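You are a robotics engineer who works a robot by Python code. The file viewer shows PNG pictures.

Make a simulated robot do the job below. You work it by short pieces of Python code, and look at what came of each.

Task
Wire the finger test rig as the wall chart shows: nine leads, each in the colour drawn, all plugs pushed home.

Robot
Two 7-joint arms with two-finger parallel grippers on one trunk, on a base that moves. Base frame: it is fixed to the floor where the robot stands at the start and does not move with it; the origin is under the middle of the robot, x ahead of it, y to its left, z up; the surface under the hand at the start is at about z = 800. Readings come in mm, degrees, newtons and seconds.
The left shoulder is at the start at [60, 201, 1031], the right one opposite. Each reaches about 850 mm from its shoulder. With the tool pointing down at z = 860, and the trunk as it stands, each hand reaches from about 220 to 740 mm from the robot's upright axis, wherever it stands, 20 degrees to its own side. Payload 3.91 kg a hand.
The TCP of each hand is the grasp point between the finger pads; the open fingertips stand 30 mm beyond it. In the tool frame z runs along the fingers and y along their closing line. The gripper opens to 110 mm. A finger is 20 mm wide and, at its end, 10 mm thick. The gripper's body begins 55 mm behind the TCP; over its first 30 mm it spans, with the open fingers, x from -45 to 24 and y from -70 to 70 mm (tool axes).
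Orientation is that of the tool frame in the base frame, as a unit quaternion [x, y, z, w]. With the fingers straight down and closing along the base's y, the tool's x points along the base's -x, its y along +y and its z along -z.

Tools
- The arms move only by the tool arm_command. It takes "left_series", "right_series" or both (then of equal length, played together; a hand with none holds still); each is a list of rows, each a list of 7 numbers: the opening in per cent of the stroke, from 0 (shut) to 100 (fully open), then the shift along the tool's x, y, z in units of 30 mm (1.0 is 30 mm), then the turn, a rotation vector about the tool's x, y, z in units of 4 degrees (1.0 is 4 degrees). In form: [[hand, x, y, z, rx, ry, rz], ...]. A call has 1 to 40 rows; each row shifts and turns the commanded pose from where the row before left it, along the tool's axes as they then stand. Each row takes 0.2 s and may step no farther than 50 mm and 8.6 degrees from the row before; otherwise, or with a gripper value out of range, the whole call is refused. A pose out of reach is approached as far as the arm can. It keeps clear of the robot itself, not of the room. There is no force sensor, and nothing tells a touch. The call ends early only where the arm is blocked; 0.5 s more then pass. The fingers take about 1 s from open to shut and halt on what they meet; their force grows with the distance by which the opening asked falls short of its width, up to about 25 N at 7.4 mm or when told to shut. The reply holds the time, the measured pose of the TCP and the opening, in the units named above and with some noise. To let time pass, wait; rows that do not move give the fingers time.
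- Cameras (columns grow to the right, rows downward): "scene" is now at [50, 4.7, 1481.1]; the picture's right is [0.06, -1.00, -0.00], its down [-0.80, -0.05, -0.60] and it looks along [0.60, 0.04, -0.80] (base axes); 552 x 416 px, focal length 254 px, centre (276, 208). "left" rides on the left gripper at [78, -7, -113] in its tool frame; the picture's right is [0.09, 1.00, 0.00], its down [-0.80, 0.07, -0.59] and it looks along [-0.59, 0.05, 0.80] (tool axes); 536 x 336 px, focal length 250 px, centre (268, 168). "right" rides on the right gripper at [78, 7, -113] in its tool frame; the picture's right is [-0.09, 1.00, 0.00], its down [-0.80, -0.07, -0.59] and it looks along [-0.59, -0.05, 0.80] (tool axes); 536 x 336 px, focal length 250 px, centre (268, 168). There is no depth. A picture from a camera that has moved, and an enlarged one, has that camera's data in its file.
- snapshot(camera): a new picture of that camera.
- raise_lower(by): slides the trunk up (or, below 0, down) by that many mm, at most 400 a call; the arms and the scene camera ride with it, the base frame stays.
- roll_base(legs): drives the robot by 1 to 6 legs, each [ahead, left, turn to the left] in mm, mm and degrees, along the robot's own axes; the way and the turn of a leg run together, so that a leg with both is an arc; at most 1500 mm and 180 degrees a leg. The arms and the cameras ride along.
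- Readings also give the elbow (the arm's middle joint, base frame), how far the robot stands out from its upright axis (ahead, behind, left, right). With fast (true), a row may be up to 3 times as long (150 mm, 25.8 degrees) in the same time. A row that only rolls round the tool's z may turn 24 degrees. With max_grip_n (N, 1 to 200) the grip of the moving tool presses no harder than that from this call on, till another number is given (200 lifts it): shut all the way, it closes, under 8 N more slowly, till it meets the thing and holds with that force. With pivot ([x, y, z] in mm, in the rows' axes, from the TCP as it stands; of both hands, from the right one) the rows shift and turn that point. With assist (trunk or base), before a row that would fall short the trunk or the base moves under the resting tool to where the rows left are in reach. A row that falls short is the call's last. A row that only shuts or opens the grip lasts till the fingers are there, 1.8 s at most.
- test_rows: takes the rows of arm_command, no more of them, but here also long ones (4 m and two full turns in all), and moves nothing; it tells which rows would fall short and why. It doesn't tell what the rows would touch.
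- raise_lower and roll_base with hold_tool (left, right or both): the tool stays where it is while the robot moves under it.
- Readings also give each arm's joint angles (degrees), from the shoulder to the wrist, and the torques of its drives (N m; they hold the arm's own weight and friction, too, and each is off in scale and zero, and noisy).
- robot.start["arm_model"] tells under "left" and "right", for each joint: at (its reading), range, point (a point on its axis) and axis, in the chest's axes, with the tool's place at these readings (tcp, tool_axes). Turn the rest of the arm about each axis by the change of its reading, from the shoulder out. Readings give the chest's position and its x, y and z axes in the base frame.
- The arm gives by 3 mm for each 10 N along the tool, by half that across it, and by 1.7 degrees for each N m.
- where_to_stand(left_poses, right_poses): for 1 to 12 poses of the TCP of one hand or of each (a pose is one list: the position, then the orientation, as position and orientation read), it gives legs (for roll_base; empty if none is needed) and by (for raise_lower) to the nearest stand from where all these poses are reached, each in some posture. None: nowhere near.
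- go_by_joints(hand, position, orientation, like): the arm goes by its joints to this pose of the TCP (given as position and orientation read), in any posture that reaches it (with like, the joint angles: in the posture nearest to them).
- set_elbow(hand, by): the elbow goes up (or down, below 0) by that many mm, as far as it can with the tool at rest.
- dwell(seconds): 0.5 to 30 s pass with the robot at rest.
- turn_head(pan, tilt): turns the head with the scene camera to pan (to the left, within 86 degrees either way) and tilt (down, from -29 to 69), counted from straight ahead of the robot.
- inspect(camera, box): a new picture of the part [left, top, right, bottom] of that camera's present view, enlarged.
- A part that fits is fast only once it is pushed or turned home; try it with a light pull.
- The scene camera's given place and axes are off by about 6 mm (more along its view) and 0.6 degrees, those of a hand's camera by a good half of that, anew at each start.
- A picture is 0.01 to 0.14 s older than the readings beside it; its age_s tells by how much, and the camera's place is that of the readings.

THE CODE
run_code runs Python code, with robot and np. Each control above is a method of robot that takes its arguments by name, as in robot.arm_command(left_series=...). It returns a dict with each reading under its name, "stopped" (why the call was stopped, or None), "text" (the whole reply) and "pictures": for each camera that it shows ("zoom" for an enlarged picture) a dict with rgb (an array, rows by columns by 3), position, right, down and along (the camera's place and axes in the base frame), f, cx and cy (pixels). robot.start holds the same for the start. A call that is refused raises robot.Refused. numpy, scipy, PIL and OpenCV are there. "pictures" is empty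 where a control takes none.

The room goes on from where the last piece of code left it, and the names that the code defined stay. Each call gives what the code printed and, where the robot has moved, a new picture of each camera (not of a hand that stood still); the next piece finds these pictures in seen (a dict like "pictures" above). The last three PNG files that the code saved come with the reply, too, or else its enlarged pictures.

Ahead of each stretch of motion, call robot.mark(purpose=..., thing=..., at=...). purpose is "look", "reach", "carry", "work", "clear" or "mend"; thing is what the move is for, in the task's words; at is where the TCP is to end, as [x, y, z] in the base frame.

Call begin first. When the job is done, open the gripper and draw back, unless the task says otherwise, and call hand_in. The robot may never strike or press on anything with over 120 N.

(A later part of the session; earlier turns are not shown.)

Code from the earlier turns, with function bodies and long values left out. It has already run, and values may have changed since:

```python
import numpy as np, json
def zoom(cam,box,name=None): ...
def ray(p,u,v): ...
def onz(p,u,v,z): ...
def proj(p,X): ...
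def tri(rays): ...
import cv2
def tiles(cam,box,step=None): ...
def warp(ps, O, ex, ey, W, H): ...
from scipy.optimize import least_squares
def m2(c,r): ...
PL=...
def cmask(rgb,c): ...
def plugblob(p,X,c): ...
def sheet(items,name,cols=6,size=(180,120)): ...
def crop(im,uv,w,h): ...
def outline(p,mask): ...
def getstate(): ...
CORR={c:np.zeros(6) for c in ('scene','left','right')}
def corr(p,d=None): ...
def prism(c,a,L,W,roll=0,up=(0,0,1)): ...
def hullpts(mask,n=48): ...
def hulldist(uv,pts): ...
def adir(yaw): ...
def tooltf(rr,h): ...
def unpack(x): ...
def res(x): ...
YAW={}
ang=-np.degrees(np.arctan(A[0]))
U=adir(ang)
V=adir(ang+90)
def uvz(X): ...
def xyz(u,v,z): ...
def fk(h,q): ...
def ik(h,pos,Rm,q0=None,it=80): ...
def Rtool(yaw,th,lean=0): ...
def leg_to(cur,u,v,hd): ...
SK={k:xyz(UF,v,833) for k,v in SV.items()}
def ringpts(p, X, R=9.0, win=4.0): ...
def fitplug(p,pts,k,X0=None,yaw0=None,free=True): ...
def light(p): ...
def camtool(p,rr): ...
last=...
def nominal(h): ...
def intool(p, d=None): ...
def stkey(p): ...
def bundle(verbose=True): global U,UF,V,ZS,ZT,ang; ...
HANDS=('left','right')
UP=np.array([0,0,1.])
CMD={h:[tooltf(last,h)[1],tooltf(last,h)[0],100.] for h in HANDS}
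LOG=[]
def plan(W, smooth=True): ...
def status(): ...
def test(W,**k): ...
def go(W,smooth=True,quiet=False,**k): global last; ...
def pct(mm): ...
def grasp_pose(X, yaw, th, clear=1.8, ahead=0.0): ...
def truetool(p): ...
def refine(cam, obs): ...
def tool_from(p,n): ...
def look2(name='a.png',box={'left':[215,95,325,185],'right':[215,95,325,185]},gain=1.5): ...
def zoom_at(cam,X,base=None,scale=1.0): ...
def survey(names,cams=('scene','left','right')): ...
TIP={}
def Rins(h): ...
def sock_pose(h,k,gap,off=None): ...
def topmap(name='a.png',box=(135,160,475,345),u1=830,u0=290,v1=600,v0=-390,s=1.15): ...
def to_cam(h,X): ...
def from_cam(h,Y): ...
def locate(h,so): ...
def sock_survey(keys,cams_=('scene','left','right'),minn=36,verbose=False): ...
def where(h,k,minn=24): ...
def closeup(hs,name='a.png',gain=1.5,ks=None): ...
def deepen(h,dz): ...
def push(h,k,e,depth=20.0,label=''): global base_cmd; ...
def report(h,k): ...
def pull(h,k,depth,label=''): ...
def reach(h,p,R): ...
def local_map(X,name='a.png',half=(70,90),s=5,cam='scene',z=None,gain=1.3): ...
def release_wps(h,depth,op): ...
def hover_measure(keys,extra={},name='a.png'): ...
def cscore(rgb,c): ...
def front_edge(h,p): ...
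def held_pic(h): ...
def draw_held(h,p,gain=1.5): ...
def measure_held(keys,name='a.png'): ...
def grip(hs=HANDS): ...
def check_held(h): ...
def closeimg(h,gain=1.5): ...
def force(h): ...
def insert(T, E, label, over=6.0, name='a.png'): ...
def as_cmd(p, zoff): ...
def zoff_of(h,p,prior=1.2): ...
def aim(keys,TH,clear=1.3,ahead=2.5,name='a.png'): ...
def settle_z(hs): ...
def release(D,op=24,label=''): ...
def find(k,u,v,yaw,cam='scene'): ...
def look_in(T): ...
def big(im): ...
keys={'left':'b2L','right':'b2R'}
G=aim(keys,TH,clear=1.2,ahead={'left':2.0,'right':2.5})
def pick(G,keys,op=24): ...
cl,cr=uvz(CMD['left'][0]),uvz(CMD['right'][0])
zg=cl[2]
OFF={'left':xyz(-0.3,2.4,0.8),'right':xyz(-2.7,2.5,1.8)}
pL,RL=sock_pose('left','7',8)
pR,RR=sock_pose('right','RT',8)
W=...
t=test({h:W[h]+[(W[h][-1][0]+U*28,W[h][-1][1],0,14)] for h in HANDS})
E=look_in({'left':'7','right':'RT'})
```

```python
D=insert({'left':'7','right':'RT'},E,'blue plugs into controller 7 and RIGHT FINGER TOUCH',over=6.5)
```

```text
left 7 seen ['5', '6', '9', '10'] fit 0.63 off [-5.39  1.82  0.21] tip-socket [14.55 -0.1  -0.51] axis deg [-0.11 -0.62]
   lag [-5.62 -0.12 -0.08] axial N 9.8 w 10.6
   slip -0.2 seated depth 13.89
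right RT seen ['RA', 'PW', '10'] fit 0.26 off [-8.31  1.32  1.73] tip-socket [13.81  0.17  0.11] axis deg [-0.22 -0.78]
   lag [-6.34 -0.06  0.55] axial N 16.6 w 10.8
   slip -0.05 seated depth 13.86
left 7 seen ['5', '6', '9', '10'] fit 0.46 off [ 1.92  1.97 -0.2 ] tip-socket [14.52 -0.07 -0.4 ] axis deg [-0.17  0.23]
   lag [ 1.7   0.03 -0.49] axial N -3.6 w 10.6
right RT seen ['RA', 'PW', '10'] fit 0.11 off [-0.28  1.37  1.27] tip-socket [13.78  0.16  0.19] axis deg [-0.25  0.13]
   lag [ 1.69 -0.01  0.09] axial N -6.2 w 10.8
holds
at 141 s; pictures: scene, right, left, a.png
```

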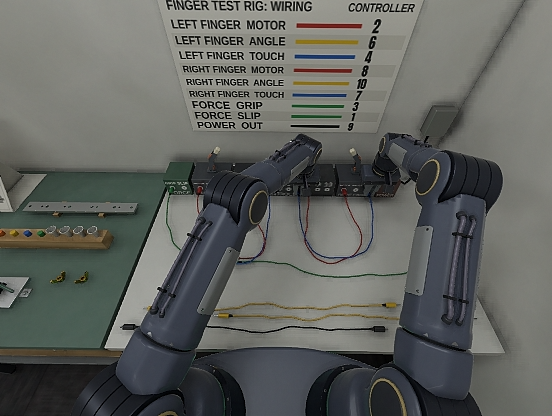

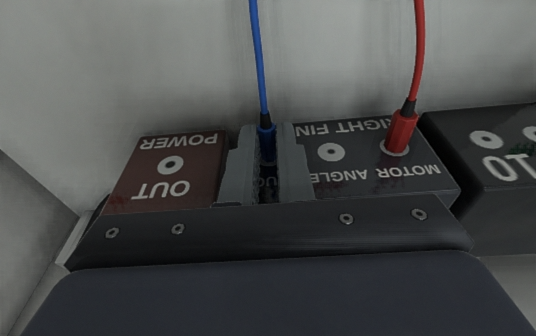

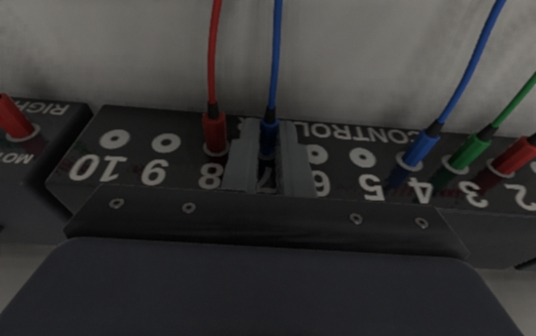

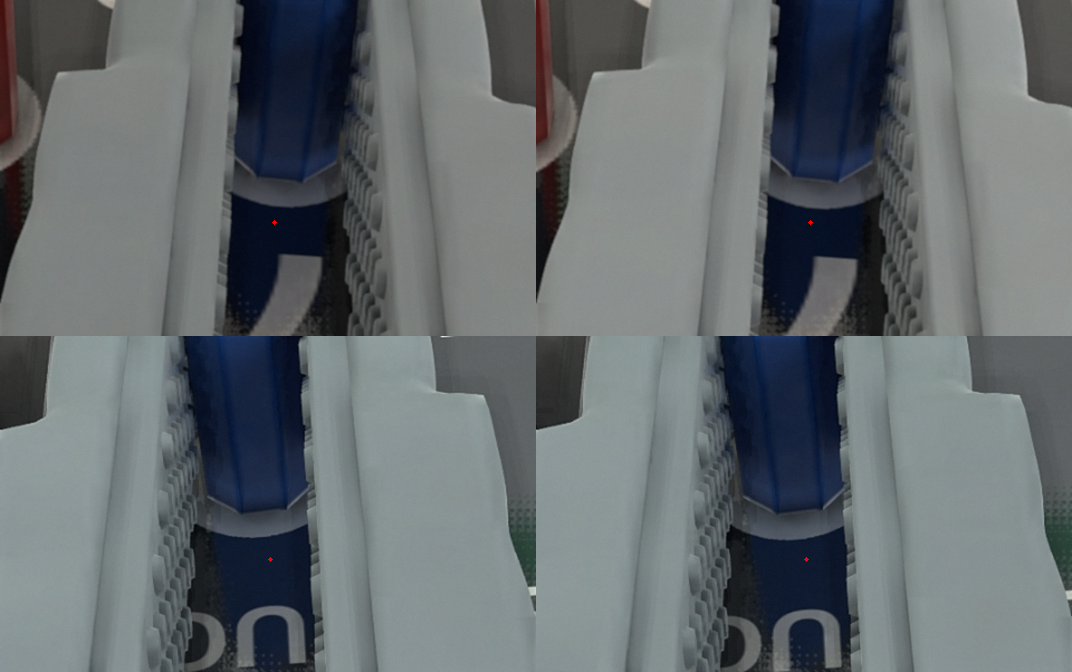

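```python
release(D,op=22,label='blue plugs in controller 7 and RIGHT FINGER TOUCH')
TH={'left':10,'right':20}; YAW['g2R']=ang-85
gR=grasp_pose(PL['g2R'],YAW['g2R'],20,1.0,0.5); pl=CMD['left'][0]; pr=CMD['right'][0]
W={'left':[(pl+UP*28-U*4,CMD['left'][1],None,14),(xyz(590,300,945),Rtool(ang+60,10),pct(28),40),(xyz(560,330,950),Rtool(ang+72,10),None,22)],
   'right':[(pr+UP*28-U*4,CMD['right'][1],None,14),(gR[0]+UP*85+U*30+V*35,Rtool(ang-78,20),pct(28),40),(gR[0]+UP*32-xyz(-2,2,0.6),gR[1],None,22)]}
t=test(W); assert 'every row is in reach' in t['text']
robot.mark(purpose='reach',thing='right plug of the second green lead',at=gR[0].round().tolist())
go(W); G=aim({'right':'g2R'},TH,clear=1.0,ahead=0.5); topmap('b.png')
```

```text
20 rows: every row is in reach
left t 146.6 uvz [559.  332.2 950.2] meas-cmd [-1.   2.2  0.2] [-0.42 -0.32  0.07] w 27.7 q [-42, 35, -37, 101, -12, 52, 88]
right t 146.6 uvz [ 500.6 -314.1  864.1] meas-cmd [-2.3  1.1 -0.3] [0.35 0.09 0.08] w 27.6 q [-10, 37, -54, 105, -7, 27, 60]
right g2R zoff 0.35 vs model [ 2.3 -3.5  0. ] yaw -85.2 dL,dW,rms [-2.36  0.38  0.84]
at 147 s; pictures: scene, right, left, a.png, b.png
```

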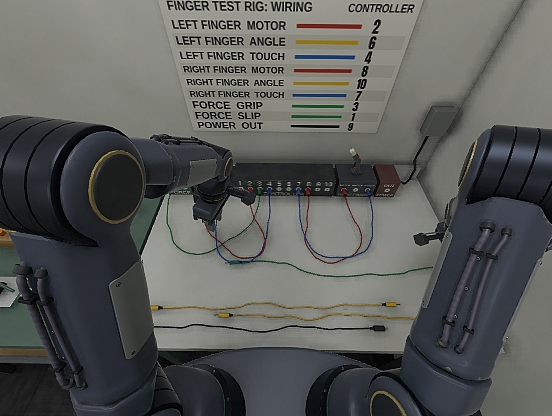

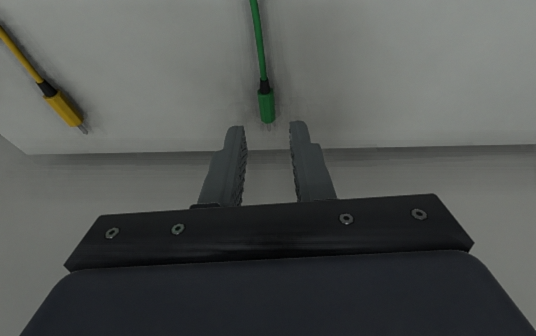

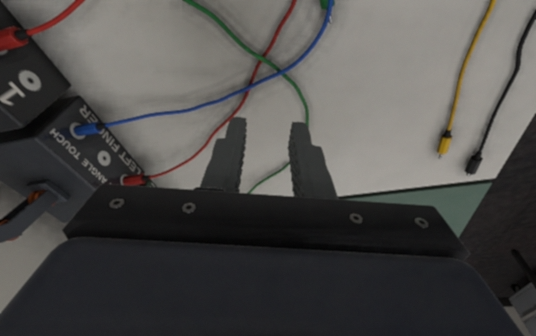

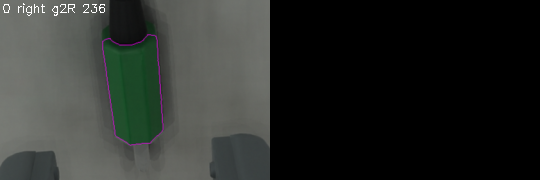

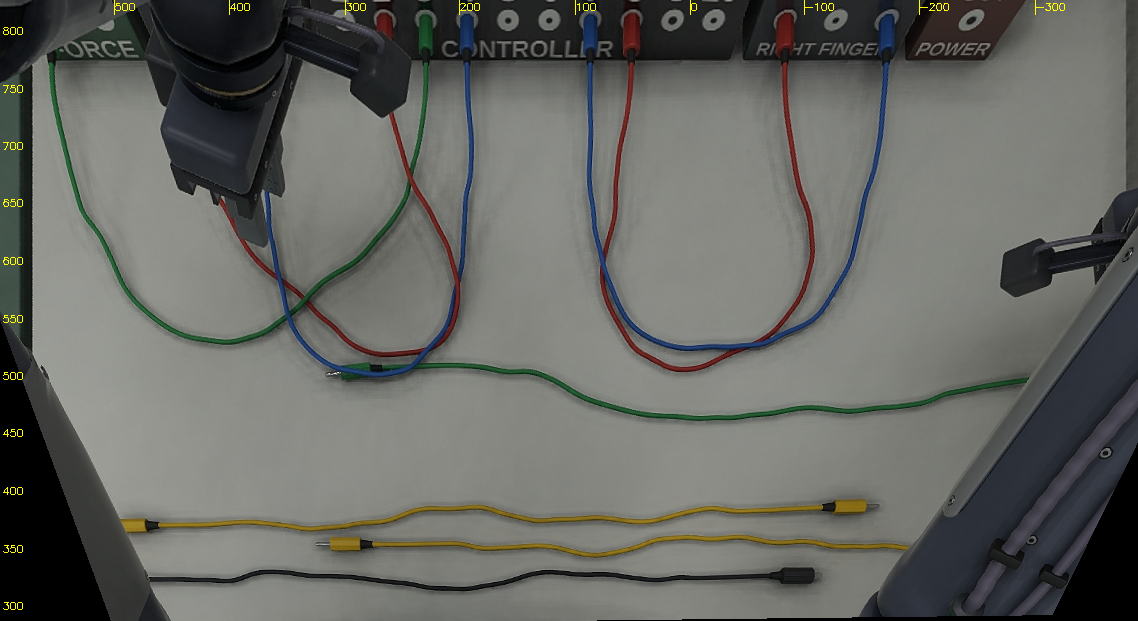

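```python
pick(G,{'right':'g2R'},22)
assert last['right_gripper_width']>9.5
cr=uvz(CMD['right'][0]); zg=cr[2]; Rr=CMD['right'][1]
W={'right':[(xyz(cr[0],cr[1],zg+26),Rr,0,14),(xyz(470,cr[1],zg+150),Rr,0,30),(xyz(450,cr[1],zg+300),Rr,0,28)]}
t=test(W); assert 'every row is in reach' in t['text']
robot.mark(purpose='carry',thing='green lead, out from under the blue loop',at=W['right'][-1][0].round().tolist())
go(W); topmap('b.png'); check_held('right')
```

```text
right zoff [ 0.35 -0.33]
right zoff [ 0.35 -0.33  0.39]
right g2R w 10.9 front shift -0.65 front [-11.45  -0.    32.86] tip [-24.6   -0.    37.65]
15 rows: every row is in reach
left t 152.3 uvz [559.2 331.9 950.2] meas-cmd [-0.8  1.9  0.2] [-0.34 -0.4   0.07] w 27.7 q [-42, 35, -37, 100, -12, 52, 88]
right t 152.3 uvz [ 448.5 -317.1 1132.9] meas-cmd [-1.5 -0.4  0.2] [ 0.33  0.19 -0.04] w 10.6 q [-76, 11, -107, 90, -23, 72, 59]
right front edge moved 0.1 mm; rear moved px 0 0 0.96
at 152 s; pictures: scene, right, a.png, b.png
```

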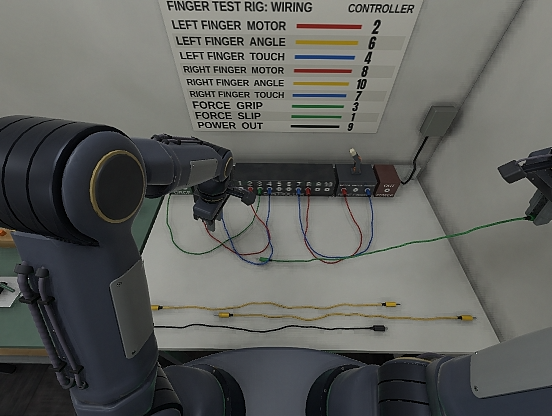

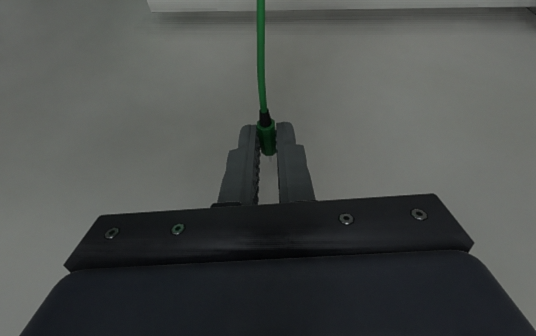

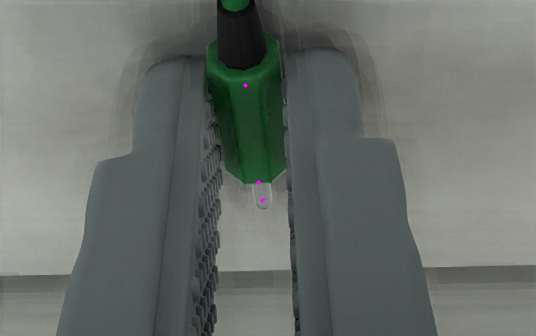

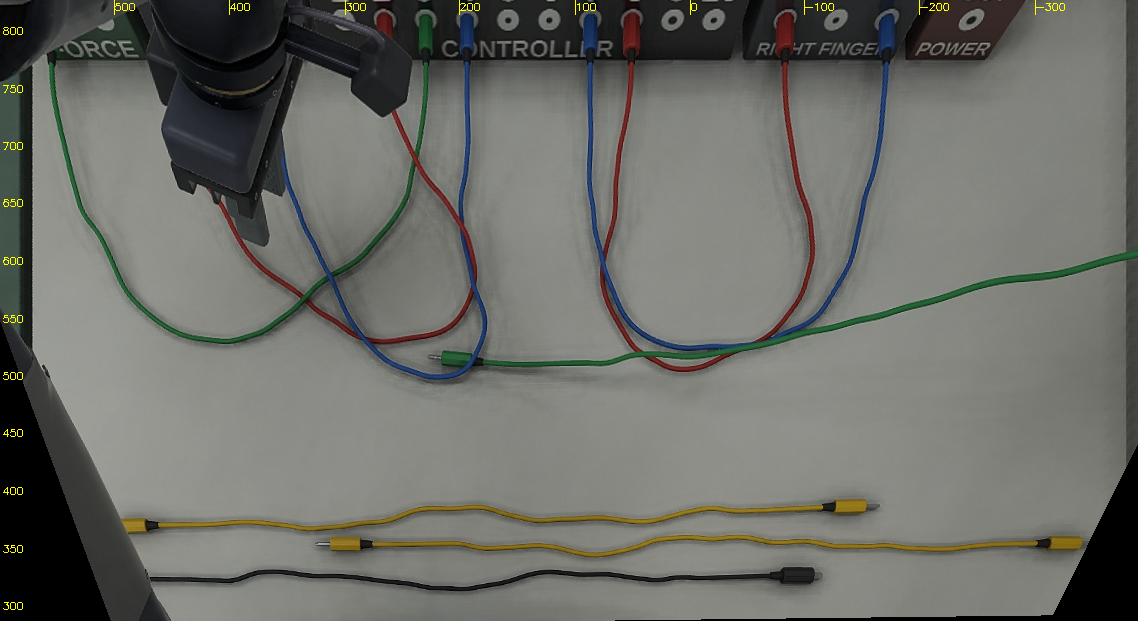

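```python
print(uvz(np.array(last['right_elbow'])),last['stands out'],uvz(np.array(last['chest position'])))
for l in LOG[-8:]:
    if l[0]=='right': print(l[3]['t'],uvz(np.array(l[3]['right_elbow'])))
_=local_map(xyz(520,200,0))
```

```text
[ 174.01  -90.69 1363.9 ] [524.0, 287.0, 298.0, 508.0] [  97.33  162.81 1031.1 ]
141.3 [ 438.61 -116.23 1201.  ]
142.3 [ 437.46 -116.01 1199.3 ]
146.6 [ 356.64  -95.55 1295.2 ]
148.0 [ 378.67 -102.27 1278.6 ]
148.8 [ 378.67 -102.27 1278.6 ]
152.3 [ 174.01  -90.69 1363.9 ]
at 152 s; pictures: a.png
```

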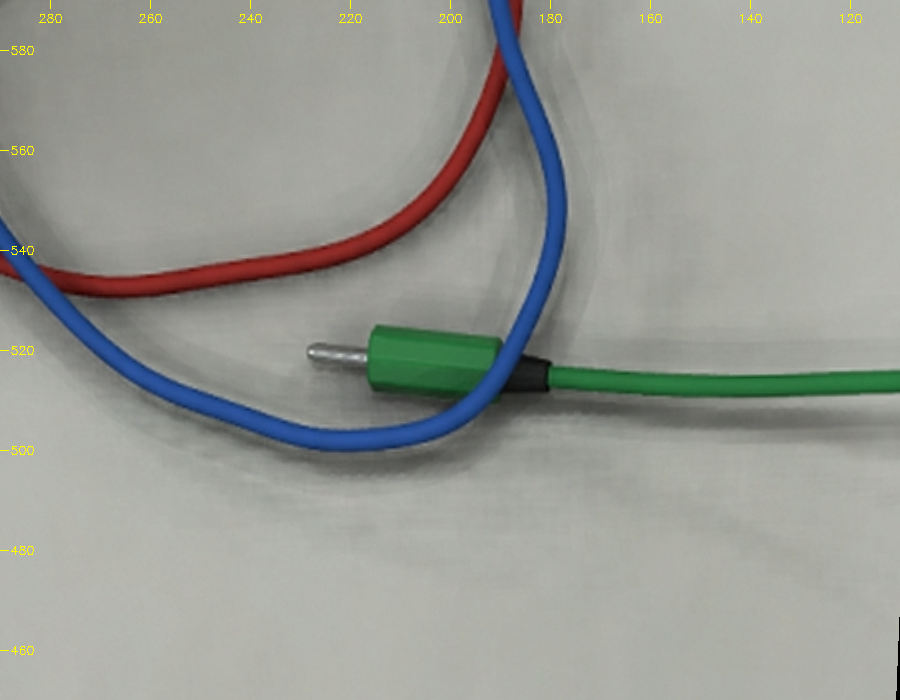

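```python
W={'right':[(xyz(455,-332,1215),Rr,0,25)]}
t=test(W); assert 'every row is in reach' in t['text']
robot.mark(purpose='carry',thing='green lead, out from under the blue loop',at=W['right'][-1][0].round().tolist())
go(W); topmap('b.png'); print(uvz(np.array(last['right_elbow']))); _=local_map(xyz(520,170,0))
```

```text
6 rows: every row is in reach
left t 154.1 uvz [559.1 331.9 950.3] meas-cmd [-0.9  1.9  0.3] [-0.34 -0.4   0.07] w 27.7 q [-42, 35, -37, 100, -12, 52, 88]
right t 154.1 uvz [ 453.7 -333.  1214.8] meas-cmd [-1.3 -1.  -0.2] [ 0.33  0.19 -0.04] w 10.6 q [-63, 8, -91, 72, -26, 88, 55]
[ 173.98 -112.16 1357.8 ]
at 154 s; pictures: scene, right, b.png, a.png
```

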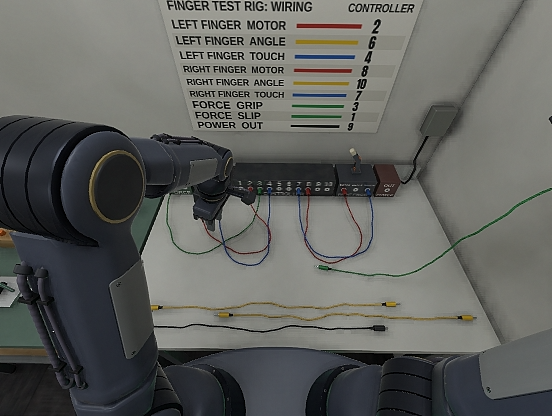

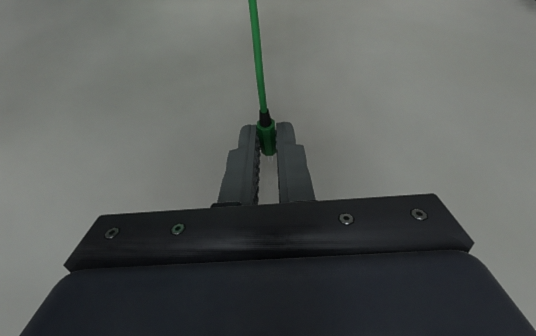

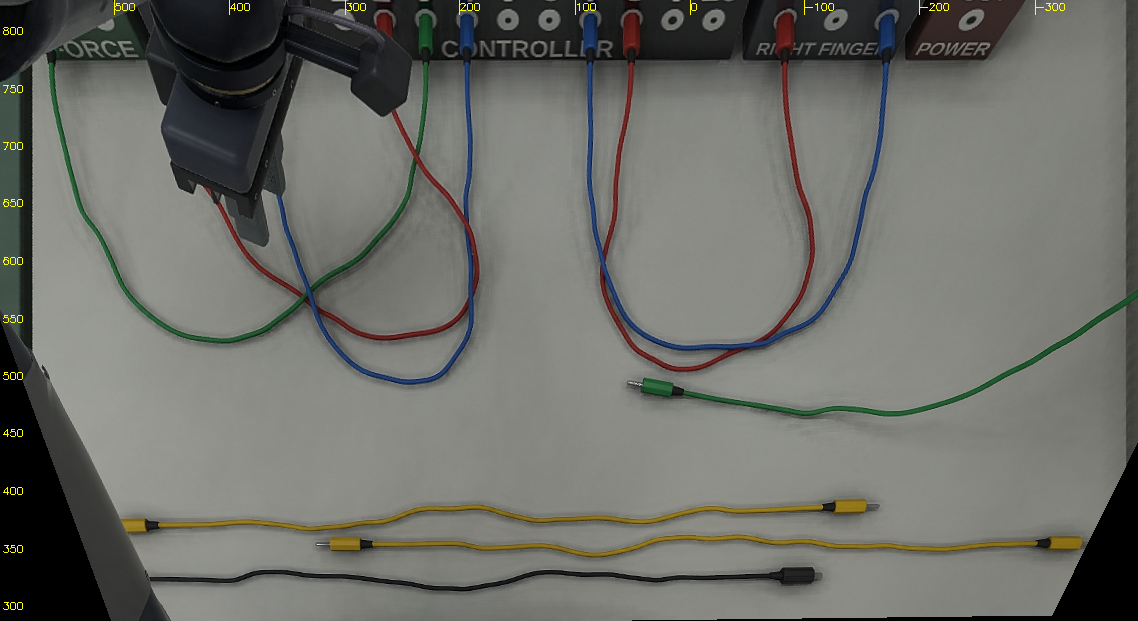

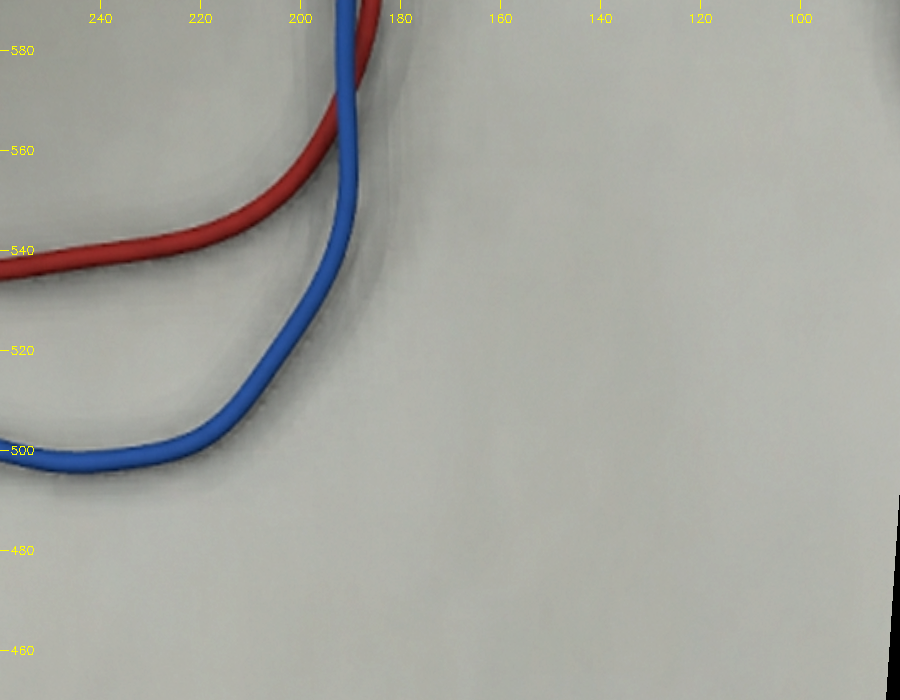

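```python
find('g2L',490,28,78); _=local_map(PL['g2L'],'b.png',half=(50,70))
g=grasp_pose(PL['g2L'],YAW['g2L'],10,1.2,2.5)
W={'left':[(g[0]+UP*95+V*40+U*8,g[1],None,42),(g[0]+UP*32-xyz(0,1.5,0.3),g[1],None,22)]}
t=test(W); assert 'every row is in reach' in t['text']
robot.mark(purpose='reach',thing='left plug of the second green lead',at=g[0].round().tolist())
go(W); G=aim({'left':'g2L'},TH,clear=1.3,ahead=2.5)
```

```text
g2L [492.2  29.3 805.7] yaw 80.3 dL,dW,rms [ 1.17 -0.08  0.44]
13 rows: every row is in reach
left t 156.9 uvz [489.7  22.6 864. ] meas-cmd [-1.2  2.1 -0.6] [-0.21 -0.07 -0.01] w 27.7 q [-65, 67, -26, 79, 4, 59, 125]
right t 156.9 uvz [ 453.7 -333.5 1214.6] meas-cmd [-1.3 -1.5 -0.4] [ 0.33  0.19 -0.04] w 10.6 q [-64, 8, -91, 72, -26, 88, 55]
left g2L zoff 0.28 vs model [ 0.6 -1.1  0. ] yaw 80.2 dL,dW,rms [-0.82  0.48  1.21]
at 157 s; pictures: scene, left, b.png, a.png
```

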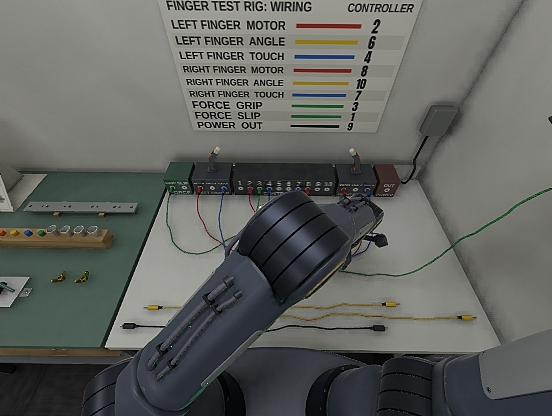

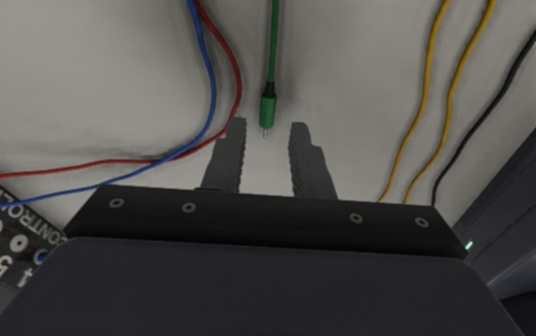

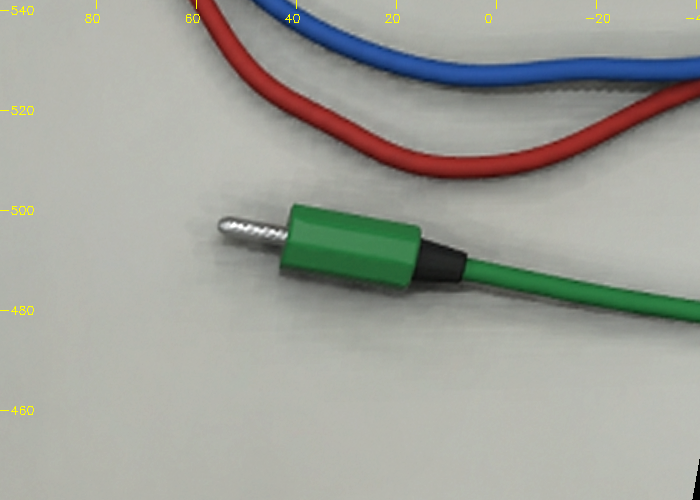

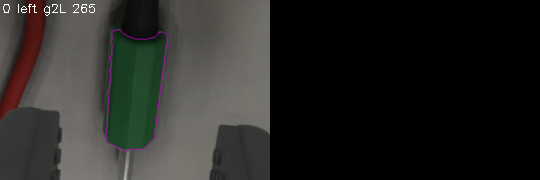

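```python
pick(G,{'left':'g2L'},17)
```

```text
left zoff [ 0.28 -0.33]
left zoff [ 0.28 -0.33  0.07]
left g2L w 10.6 front shift -0.3 front [-14.32   0.    29.45] tip [-28.1    0.    31.89]
at 159 s; pictures: scene, left, a.png
```

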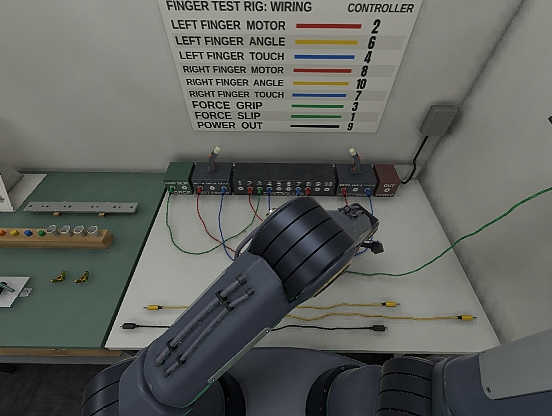

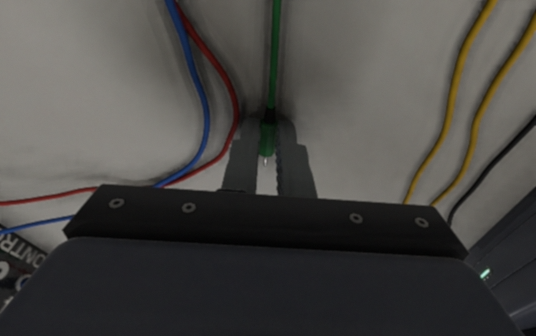

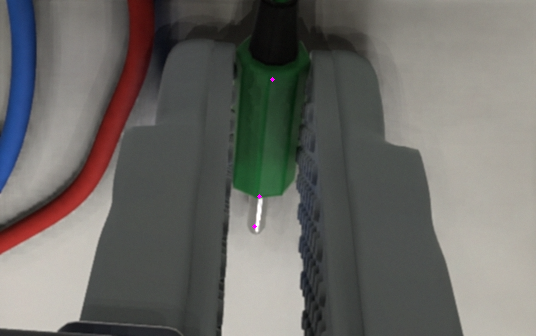

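```python
OFF={'left':xyz(-0.4,1.2,0.9),'right':xyz(-2.0,1.5,1.9)}
pL,RL=sock_pose('left','SLIP',8); pR,RR=sock_pose('right','1',8)
cl=uvz(CMD['left'][0]); zg=cl[2]
W={'left':[(xyz(cl[0],cl[1]+2,zg+30),CMD['left'][1],0,16),(xyz(515,190,zg+245),Rtool(ang+55,10),0,45),(xyz(630,505,zg+255),RL,0,45),(pL-U*42+UP*50,RL,0,38),(pL-U*14+UP*3,RL,0,27),(pL,RL,0,10)],
   'right':[(xyz(458,-322,1205),Rr,0,30),(xyz(495,-200,zg+290),Rtool(ang-58,20),0,45),(xyz(630,275,zg+255),RR,0,46),(pR-U*42+UP*50,RR,0,38),(pR-U*14+UP*3,RR,0,27),(pR,RR,0,10)]}
t=test({h:W[h]+[(W[h][-1][0]+U*29,W[h][-1][1],0,15)] for h in HANDS}); assert 'every row is in reach' in t['text']
robot.mark(purpose='carry',thing='green lead to FORCE SLIP and controller 1',at=pL.round().tolist())
go(W); topmap('b.png'); E=look_in({'left':'SLIP','right':'1'})
```

```text
34 rows: every row is in reach
left t 166.6 uvz [738.3 494.5 864.3] meas-cmd [-0.7  1.5  1.3] [ 0.1  -0.24  0.18] w 10.6 q [0, 55, -21, 60, 0, 52, -13]
right t 166.6 uvz [735.1 293.5 865.1] meas-cmd [-2.7  0.3  2.7] [ 0.18  0.26 -0.01] w 10.6 q [-44, 81, -36, 43, 10, 54, 30]
left front edge moved -0.1 mm; rear moved px 1 -4 0.67
left SLIP seen ['SLIP', 'LA'] fit 0.1 off [0.13 1.08 0.14] tip-socket [-7.27 -0.08 -0.51] axis deg [0.05 0.44]
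right front edge moved 0.25 mm; rear moved px 0 0 0.85
right 1 seen ['LA', '1', '5', '6'] fit 0.45 off [-2.3   0.91  2.41] tip-socket [-8.4  -0.48  0.38] axis deg [ 0.04 -0.2 ]
at 167 s; pictures: scene, right, left, b.png, a.png
```

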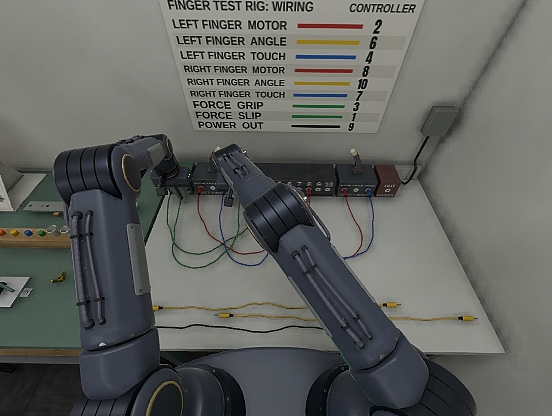

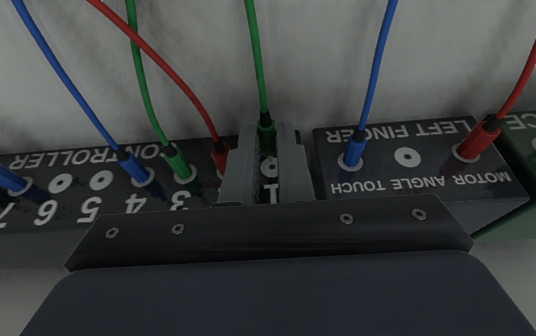

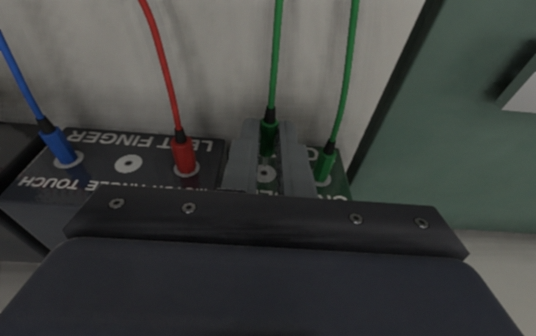

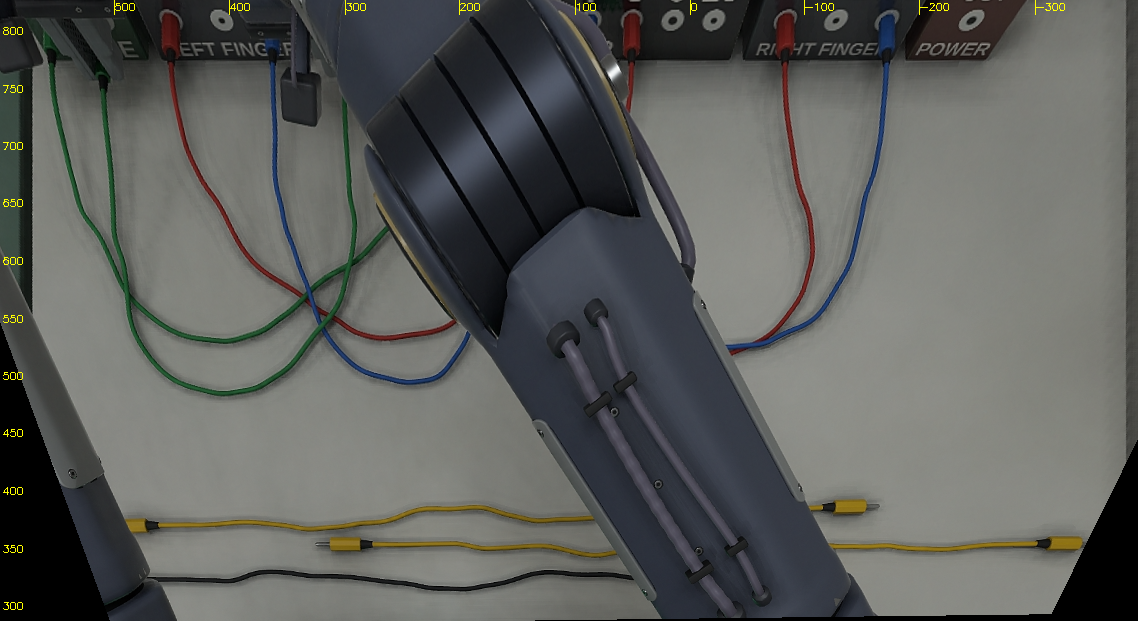

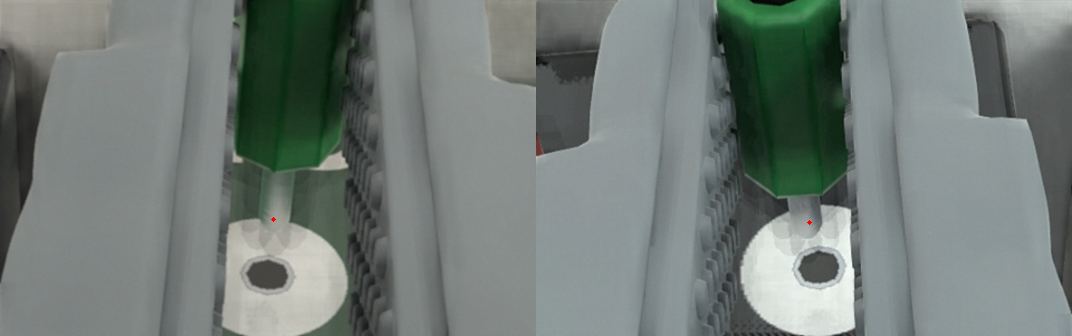

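```python
def ring_edges(p,q,c,R=9.05,w=1.3):
    g=cv2.GaussianBlur(p['rgb'].astype(np.float32).min(2),(0,0),0.7)
    an=np.radians(np.arange(0,360,6)); dirs=np.cos(an)[:,None]*V+np.sin(an)[:,None]*UP
    rs=np.arange(R-w-0.5,R+w+0.5,0.05); uv=proj(q,c+dirs[:,None,:]*rs[None,:,None])
    val=cv2.remap(g,(uv[...,0]-.5).astype(np.float32),(uv[...,1]-.5).astype(np.float32),cv2.INTER_LINEAR,borderValue=float('nan')); out=[]
    for i in range(len(an)):
        v=val[i]
        if np.isnan(v).any(): continue
        a,b=v[:10].mean(),v[-10:].mean()
        if a<1.45*b+6: continue
        t=(a+b)/2; j=np.argmax(v<t)
        if j<10 or j>len(v)-10 or (v[j:]>t).any(): continue
        f=(v[j-1]-t)/(v[j-1]-v[j]); out.append(uv[i,j-1]*(1-f)+uv[i,j]*f)
    return np.array(out)
def where(h,k,minn=24):
    keys=[j for j in SK if abs((SK[j]-SK[k])@V)<175]
    base=robot.snapshot(camera=h)['pictures'][h]; pics={}; so=[]
    for j in keys:
        p=zoom_at(h,SK[j],base)
        if p is None: continue
        pics[j]=p; o=ringpts(p,SK[j])
        if o is not None and o['score']>=0.55 and o['n']>=minn and abs(o['R']-9.05)<0.3 and np.linalg.norm(o['X']-SK[j])<6: so.append((j,p,o['uv']))
    n=locate(h,so)[2] if so else np.zeros(6)+1e-3; p0=next(iter(pics.values()))
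    for it in range(2):
        ed={j:ring_edges(p,corr(p,CORR[h]+n),SK[j]) for j,p in pics.items()}; ed={j:e for j,e in ed.items() if len(e)>=10}
        def f(x):
            out=[x[:6]/np.array([.9,.9,.9,.15,.15,.15]),x[6:]/0.08]
            for j,e in ed.items():
                q=corr(pics[j],CORR[h]+x[:6]); d=q['along']+np.outer((e[:,0]-q['cx'])/q['f'],q['right'])+np.outer((e[:,1]-q['cy'])/q['f'],q['down'])
                X=q['position']+d*(((SK[j]-q['position'])@U)/(d@U))[:,None]; out.append((np.linalg.norm(X-SK[j],axis=1)-9.05-x[6])/0.2)
            return np.concatenate(out)
        s=least_squares(f,np.r_[n,0.01],loss='soft_l1',f_scale=0.6); n=s.x[:6]
    t,R=tool_from(p0,n); e=t+R@TIP[h]-SK[k]; OFF[h]=t-CMD[h][0]
    print(h,k,'rings',{j:len(v) for j,v in ed.items()},'median',round(np.median(np.abs(s.fun[7:]))*0.2,3),'off',uvz(OFF[h]).round(2),'tip-socket',uvz(e).round(2))
    return e,t,R
E=look_in({'left':'SLIP','right':'1'})
```

```text
left front edge moved -0.1 mm; rear moved px 1 -4 0.67
left SLIP rings {'GRIP': 21, 'SLIP': 38, 'LM': 30, 'LA': 60, 'LT': 41} median 0.031 off [0.01 1.09 0.23] tip-socket [-7.39 -0.05 -0.42]
right front edge moved 0.25 mm; rear moved px 0 0 0.85
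right 1 rings {'LM': 30, 'LA': 60, 'LT': 38, '1': 35, '2': 10, '3': 43, '4': 42, '5': 60, '6': 60} median 0.031 off [-2.3   0.91  2.46] tip-socket [-8.42 -0.47  0.4 ]
at 167 s; pictures: a.png
```

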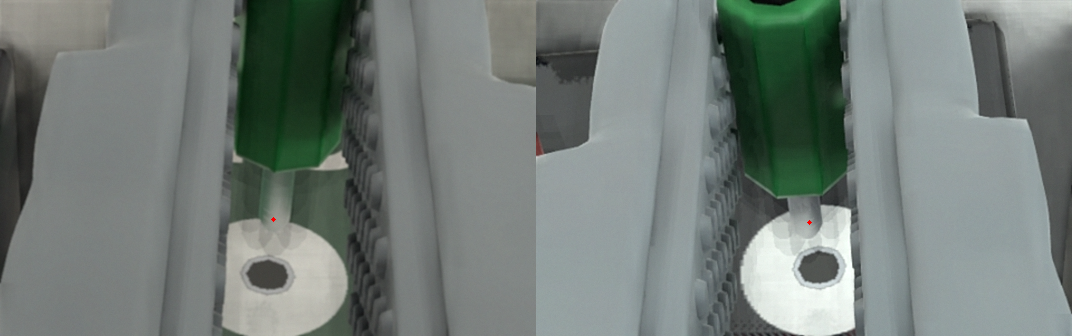

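```python
D=insert({'left':'SLIP','right':'1'},E,'green plugs into FORCE SLIP and controller 1',over=6.5)
```

```text
left SLIP rings {'GRIP': 36, 'SLIP': 10, 'LM': 28, 'LA': 60, 'LT': 41} median 0.034 off [-6.77  1.16  1.34] tip-socket [13.33  0.06  0.62]
   lag [-6.78  0.07  1.11] axial N 13.6 w 10.6
   slip -0.05 seated depth 13.84
right 1 rings {'LM': 26, 'LA': 60, 'LT': 37, '1': 10, '2': 11, '3': 41, '4': 42, '5': 60, '6': 60} median 0.032 off [-8.36  0.98  2.52] tip-socket [13.98  0.21 -0.54]
   lag [-6.06  0.07  0.05] axial N 15.7 w 10.6
   slip 0.25 seated depth 13.74
left SLIP rings {'GRIP': 36, 'SLIP': 10, 'LM': 32, 'LA': 60, 'LT': 41} median 0.03 off [1.71 1.09 0.97] tip-socket [13.23  0.04  0.75]
   lag [1.7  0.   0.74] axial N -0.0 w 10.6
right 1 rings {'LM': 27, 'LA': 60, 'LT': 37, '1': 10, '3': 40, '4': 42, '5': 60, '6': 60} median 0.031 off [-0.75  0.76  1.85] tip-socket [13.9   0.19 -0.37]
   lag [ 1.55 -0.15 -0.61] axial N -4.0 w 10.6
holds
at 170 s; pictures: scene, right, left, a.png
```

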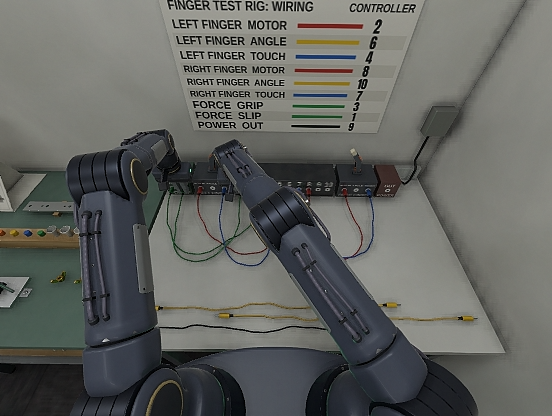

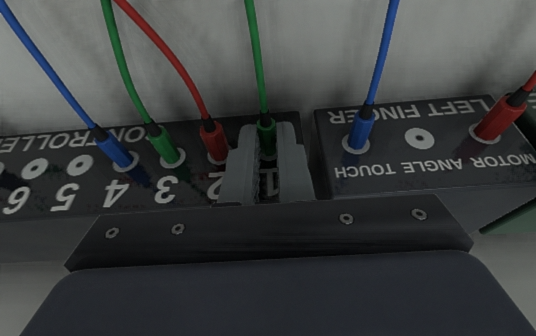

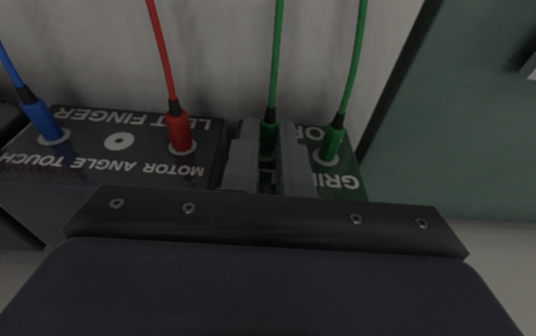

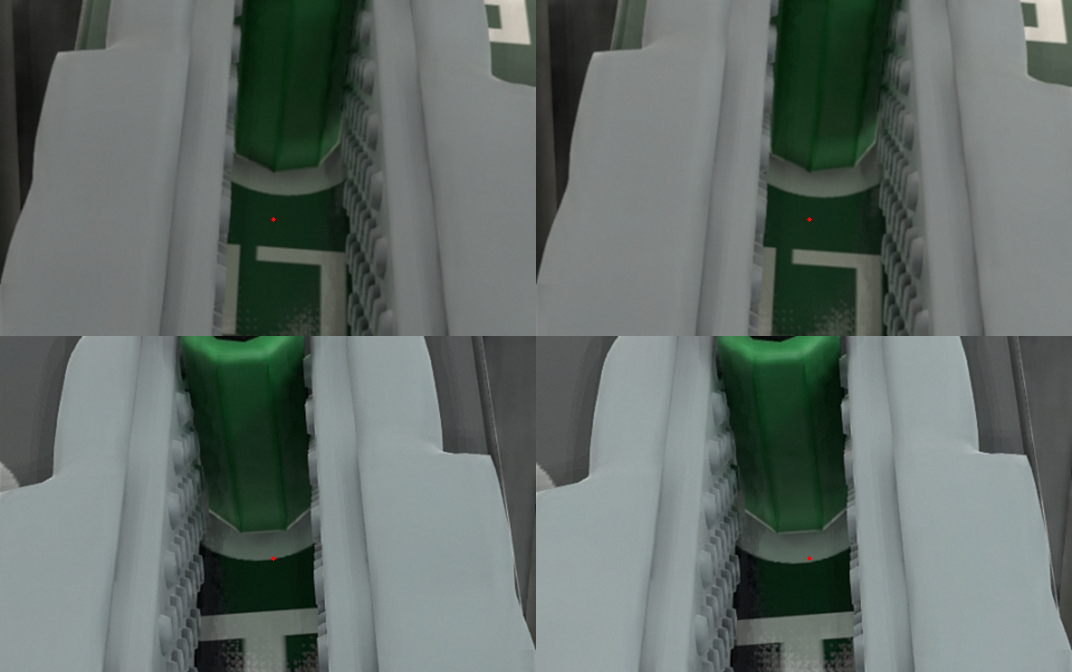

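```python
release(D,op=22,label='green plugs in FORCE SLIP and controller 1')
TH={'left':10,'right':10}; YAW['y1L']=ang+91.3; YAW['y1R']=ang-89
g={h:grasp_pose(PL[k],YAW[k],10,1.3,2.5) for h,k in (('left','y1L'),('right','y1R'))}; pl=CMD['left'][0]; pr=CMD['right'][0]
W={'left':[(pl+UP*30-U*4,CMD['left'][1],None,15),(g['left'][0]+UP*90+U*40,Rtool(ang+84,10),pct(28),44),(g['left'][0]+UP*32-xyz(-0.5,1.5,0),g['left'][1],None,22)],
   'right':[(pr+UP*30-U*4,CMD['right'][1],None,15),(g['right'][0]+UP*90+U*35+V*35,Rtool(ang-82,10),pct(28),44),(g['right'][0]+UP*32-xyz(-2,2,0.3),g['right'][1],None,22)]}
t=test({h:W[h]+[g[h]+(None,20)] for h in HANDS}); assert 'every row is in reach' in t['text']
robot.mark(purpose='reach',thing='both plugs of the first yellow lead',at=g['left'][0].round().tolist())
go(W); keys={'left':'y1L','right':'y1R'}; G=aim(keys,TH,clear=1.5,ahead=2.5)
```

```text
23 rows: every row is in reach
left t 176.5 uvz [372.4 478.1 862.1] meas-cmd [-0.9  2.2 -2.9] [ 0.02 -0.2  -0.25] w 27.2 q [-45, 30, -71, 138, 1, 20, 70]
right t 176.5 uvz [ 388.7 -131.   864.7] meas-cmd [-2.5  0.9  0. ] [0.39 0.16 0.21] w 27.8 q [-50, 36, -74, 137, 15, 23, 58]
left y1L zoff -1.13 vs model [-1.6 -0.1  0. ] yaw 91.8 dL,dW,rms [-1.43  0.42  0.63]
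right y1R zoff 1.0 vs model [ 2.7 -3.2  0. ] yaw -88.8 dL,dW,rms [-1.83  0.36  0.66]
at 177 s; pictures: scene, right, left, a.png
```

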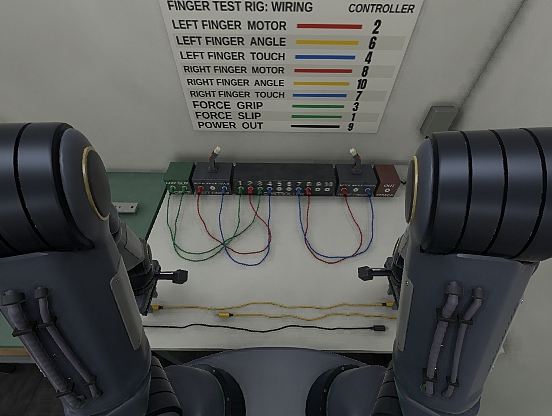

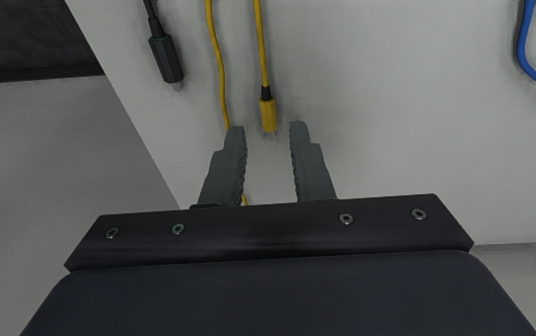

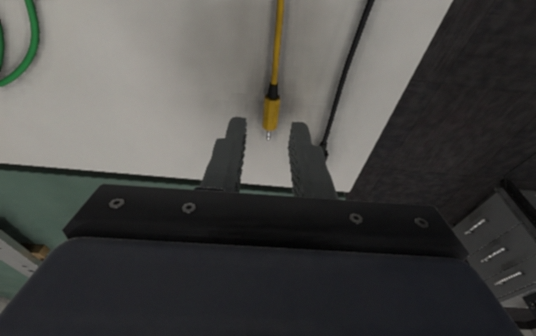

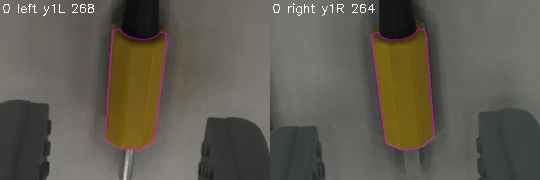

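```python
PRIOR={'left':-0.4,'right':0.3}
def zoff_of(h,p):
    t,_=truetool(p); return float(np.mean([(t-CMD[h][0])[2],last[h+'_position'][2]-CMD[h][0][2],PRIOR[h]]))
G=aim(keys,TH,clear=1.4,ahead=2.5,name='b.png')
def pick(G,keys,op=24):
    hs=list(keys)
    go({h:[(G[h][0]+UP*8,G[h][1],pct(op),14),(G[h][0],G[h][1],None,5)] for h in hs},quiet=True); settle_z(hs)
    grip(hs); settle_z(hs); measure_held(keys)
pick(G,keys,22)
```

```text
left y1L zoff -1.66 vs model [ 0.  -0.4  0. ] yaw 91.7 dL,dW,rms [-1.57  0.37  0.63]
right y1R zoff 0.7 vs model [0.  0.2 0. ] yaw -88.8 dL,dW,rms [-1.84  0.36  0.62]
left zoff [-1.66 -2.18]
right zoff [0.7  0.79]
left zoff [-1.66 -2.18 -1.69]
right zoff [0.7  0.79 0.52]
left y1L w 10.8 front shift -0.25 front [-14.26   0.    30.11] tip [-28.05   0.    32.55]
right y1R w 10.9 front shift 0.1 front [-14.58  -0.    30.32] tip [-28.37  -0.    32.75]
at 179 s; pictures: scene, right, left, b.png, a.png
```

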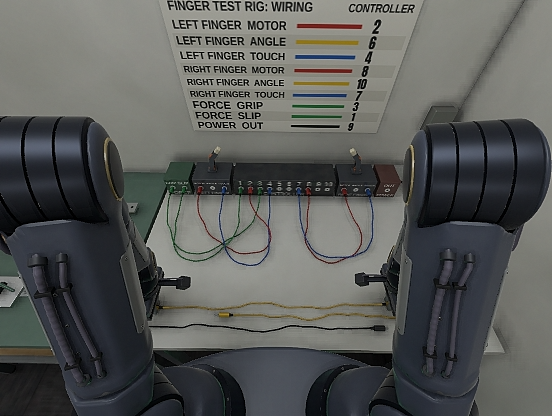

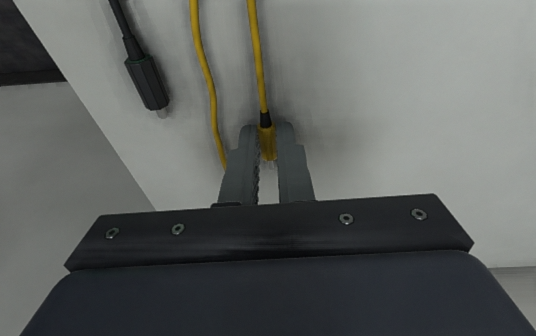

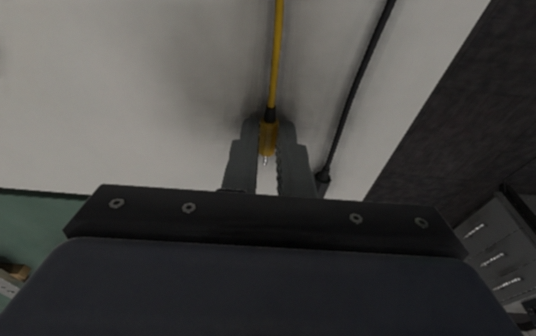

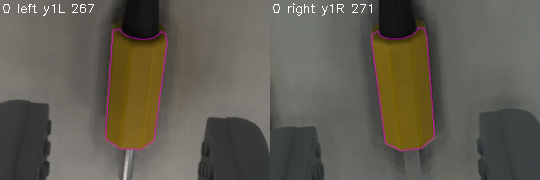

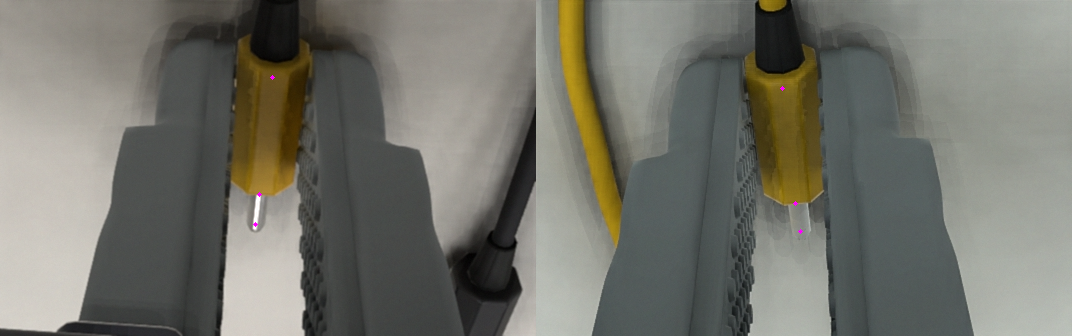

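```python
OFF={'left':xyz(0,1.4,0.6),'right':xyz(-2.3,1.5,2.1)}
pL,RL=sock_pose('left','LA',8); pR,RR=sock_pose('right','6',8)
cl,cr=uvz(CMD['left'][0]),uvz(CMD['right'][0]); zg=cr[2]
W={'left':[(xyz(cl[0]+2,cl[1]-1,zg+30),CMD['left'][1],0,16),(xyz(440,462,zg+175),Rtool(ang+65,10),0,42),(xyz(630,405,zg+245),RL,0,42),(pL-U*38+UP*50,RL,0,38),(pL-U*10+UP*3,RL,0,27),(pL,RL,0,10)],
   'right':[(xyz(cr[0]+2,cr[1]+1,zg+30),CMD['right'][1],0,16),(xyz(450,-80,zg+175),Rtool(ang-65,10),0,42),(xyz(630,115,zg+245),RR,0,42),(pR-U*38+UP*50,RR,0,38),(pR-U*10+UP*3,RR,0,27),(pR,RR,0,10)]}
t=test({h:W[h]+[(W[h][-1][0]+U*29,W[h][-1][1],0,15)] for h in HANDS}); assert 'every row is in reach' in t['text']
robot.mark(purpose='carry',thing='yellow lead to LEFT FINGER ANGLE and controller 6',at=pL.round().tolist())
go(W); topmap('b.png'); E=look_in({'left':'LA','right':'6'})
```

```text
29 rows: every row is in reach
left t 184.6 uvz [737.2 394.5 864.1] meas-cmd [-1.3  0.5  0.2] [-0.12 -0.37  0.16] w 10.7 q [-17, 59, -36, 65, 14, 50, -11]
right t 184.6 uvz [736.9 124.6 863.1] meas-cmd [-3.6  1.2  0.5] [0.31 0.13 0.08] w 10.4 q [-33, 70, -39, 58, 17, 55, 8]
left front edge moved -0.05 mm; rear moved px 1 -2 0.86
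left LA rings {'GRIP': 36, 'SLIP': 38, 'LM': 16, 'LA': 35, 'LT': 37, '1': 42, '2': 35, '3': 41} median 0.028 off [-0.53  2.   -0.48] tip-socket [-8.38  0.6  -0.9 ]
right front edge moved -0.05 mm; rear moved px 0 -1 0.9
right 6 rings {'1': 39, '2': 34, '3': 39, '4': 38, '5': 44, '6': 40, '7': 14, '8': 24, '9': 60, '10': 60} median 0.03 off [-2.58  2.05  2.02] tip-socket [-8.31  0.71 -0.12]
at 185 s; pictures: scene, right, left, b.png, a.png
```

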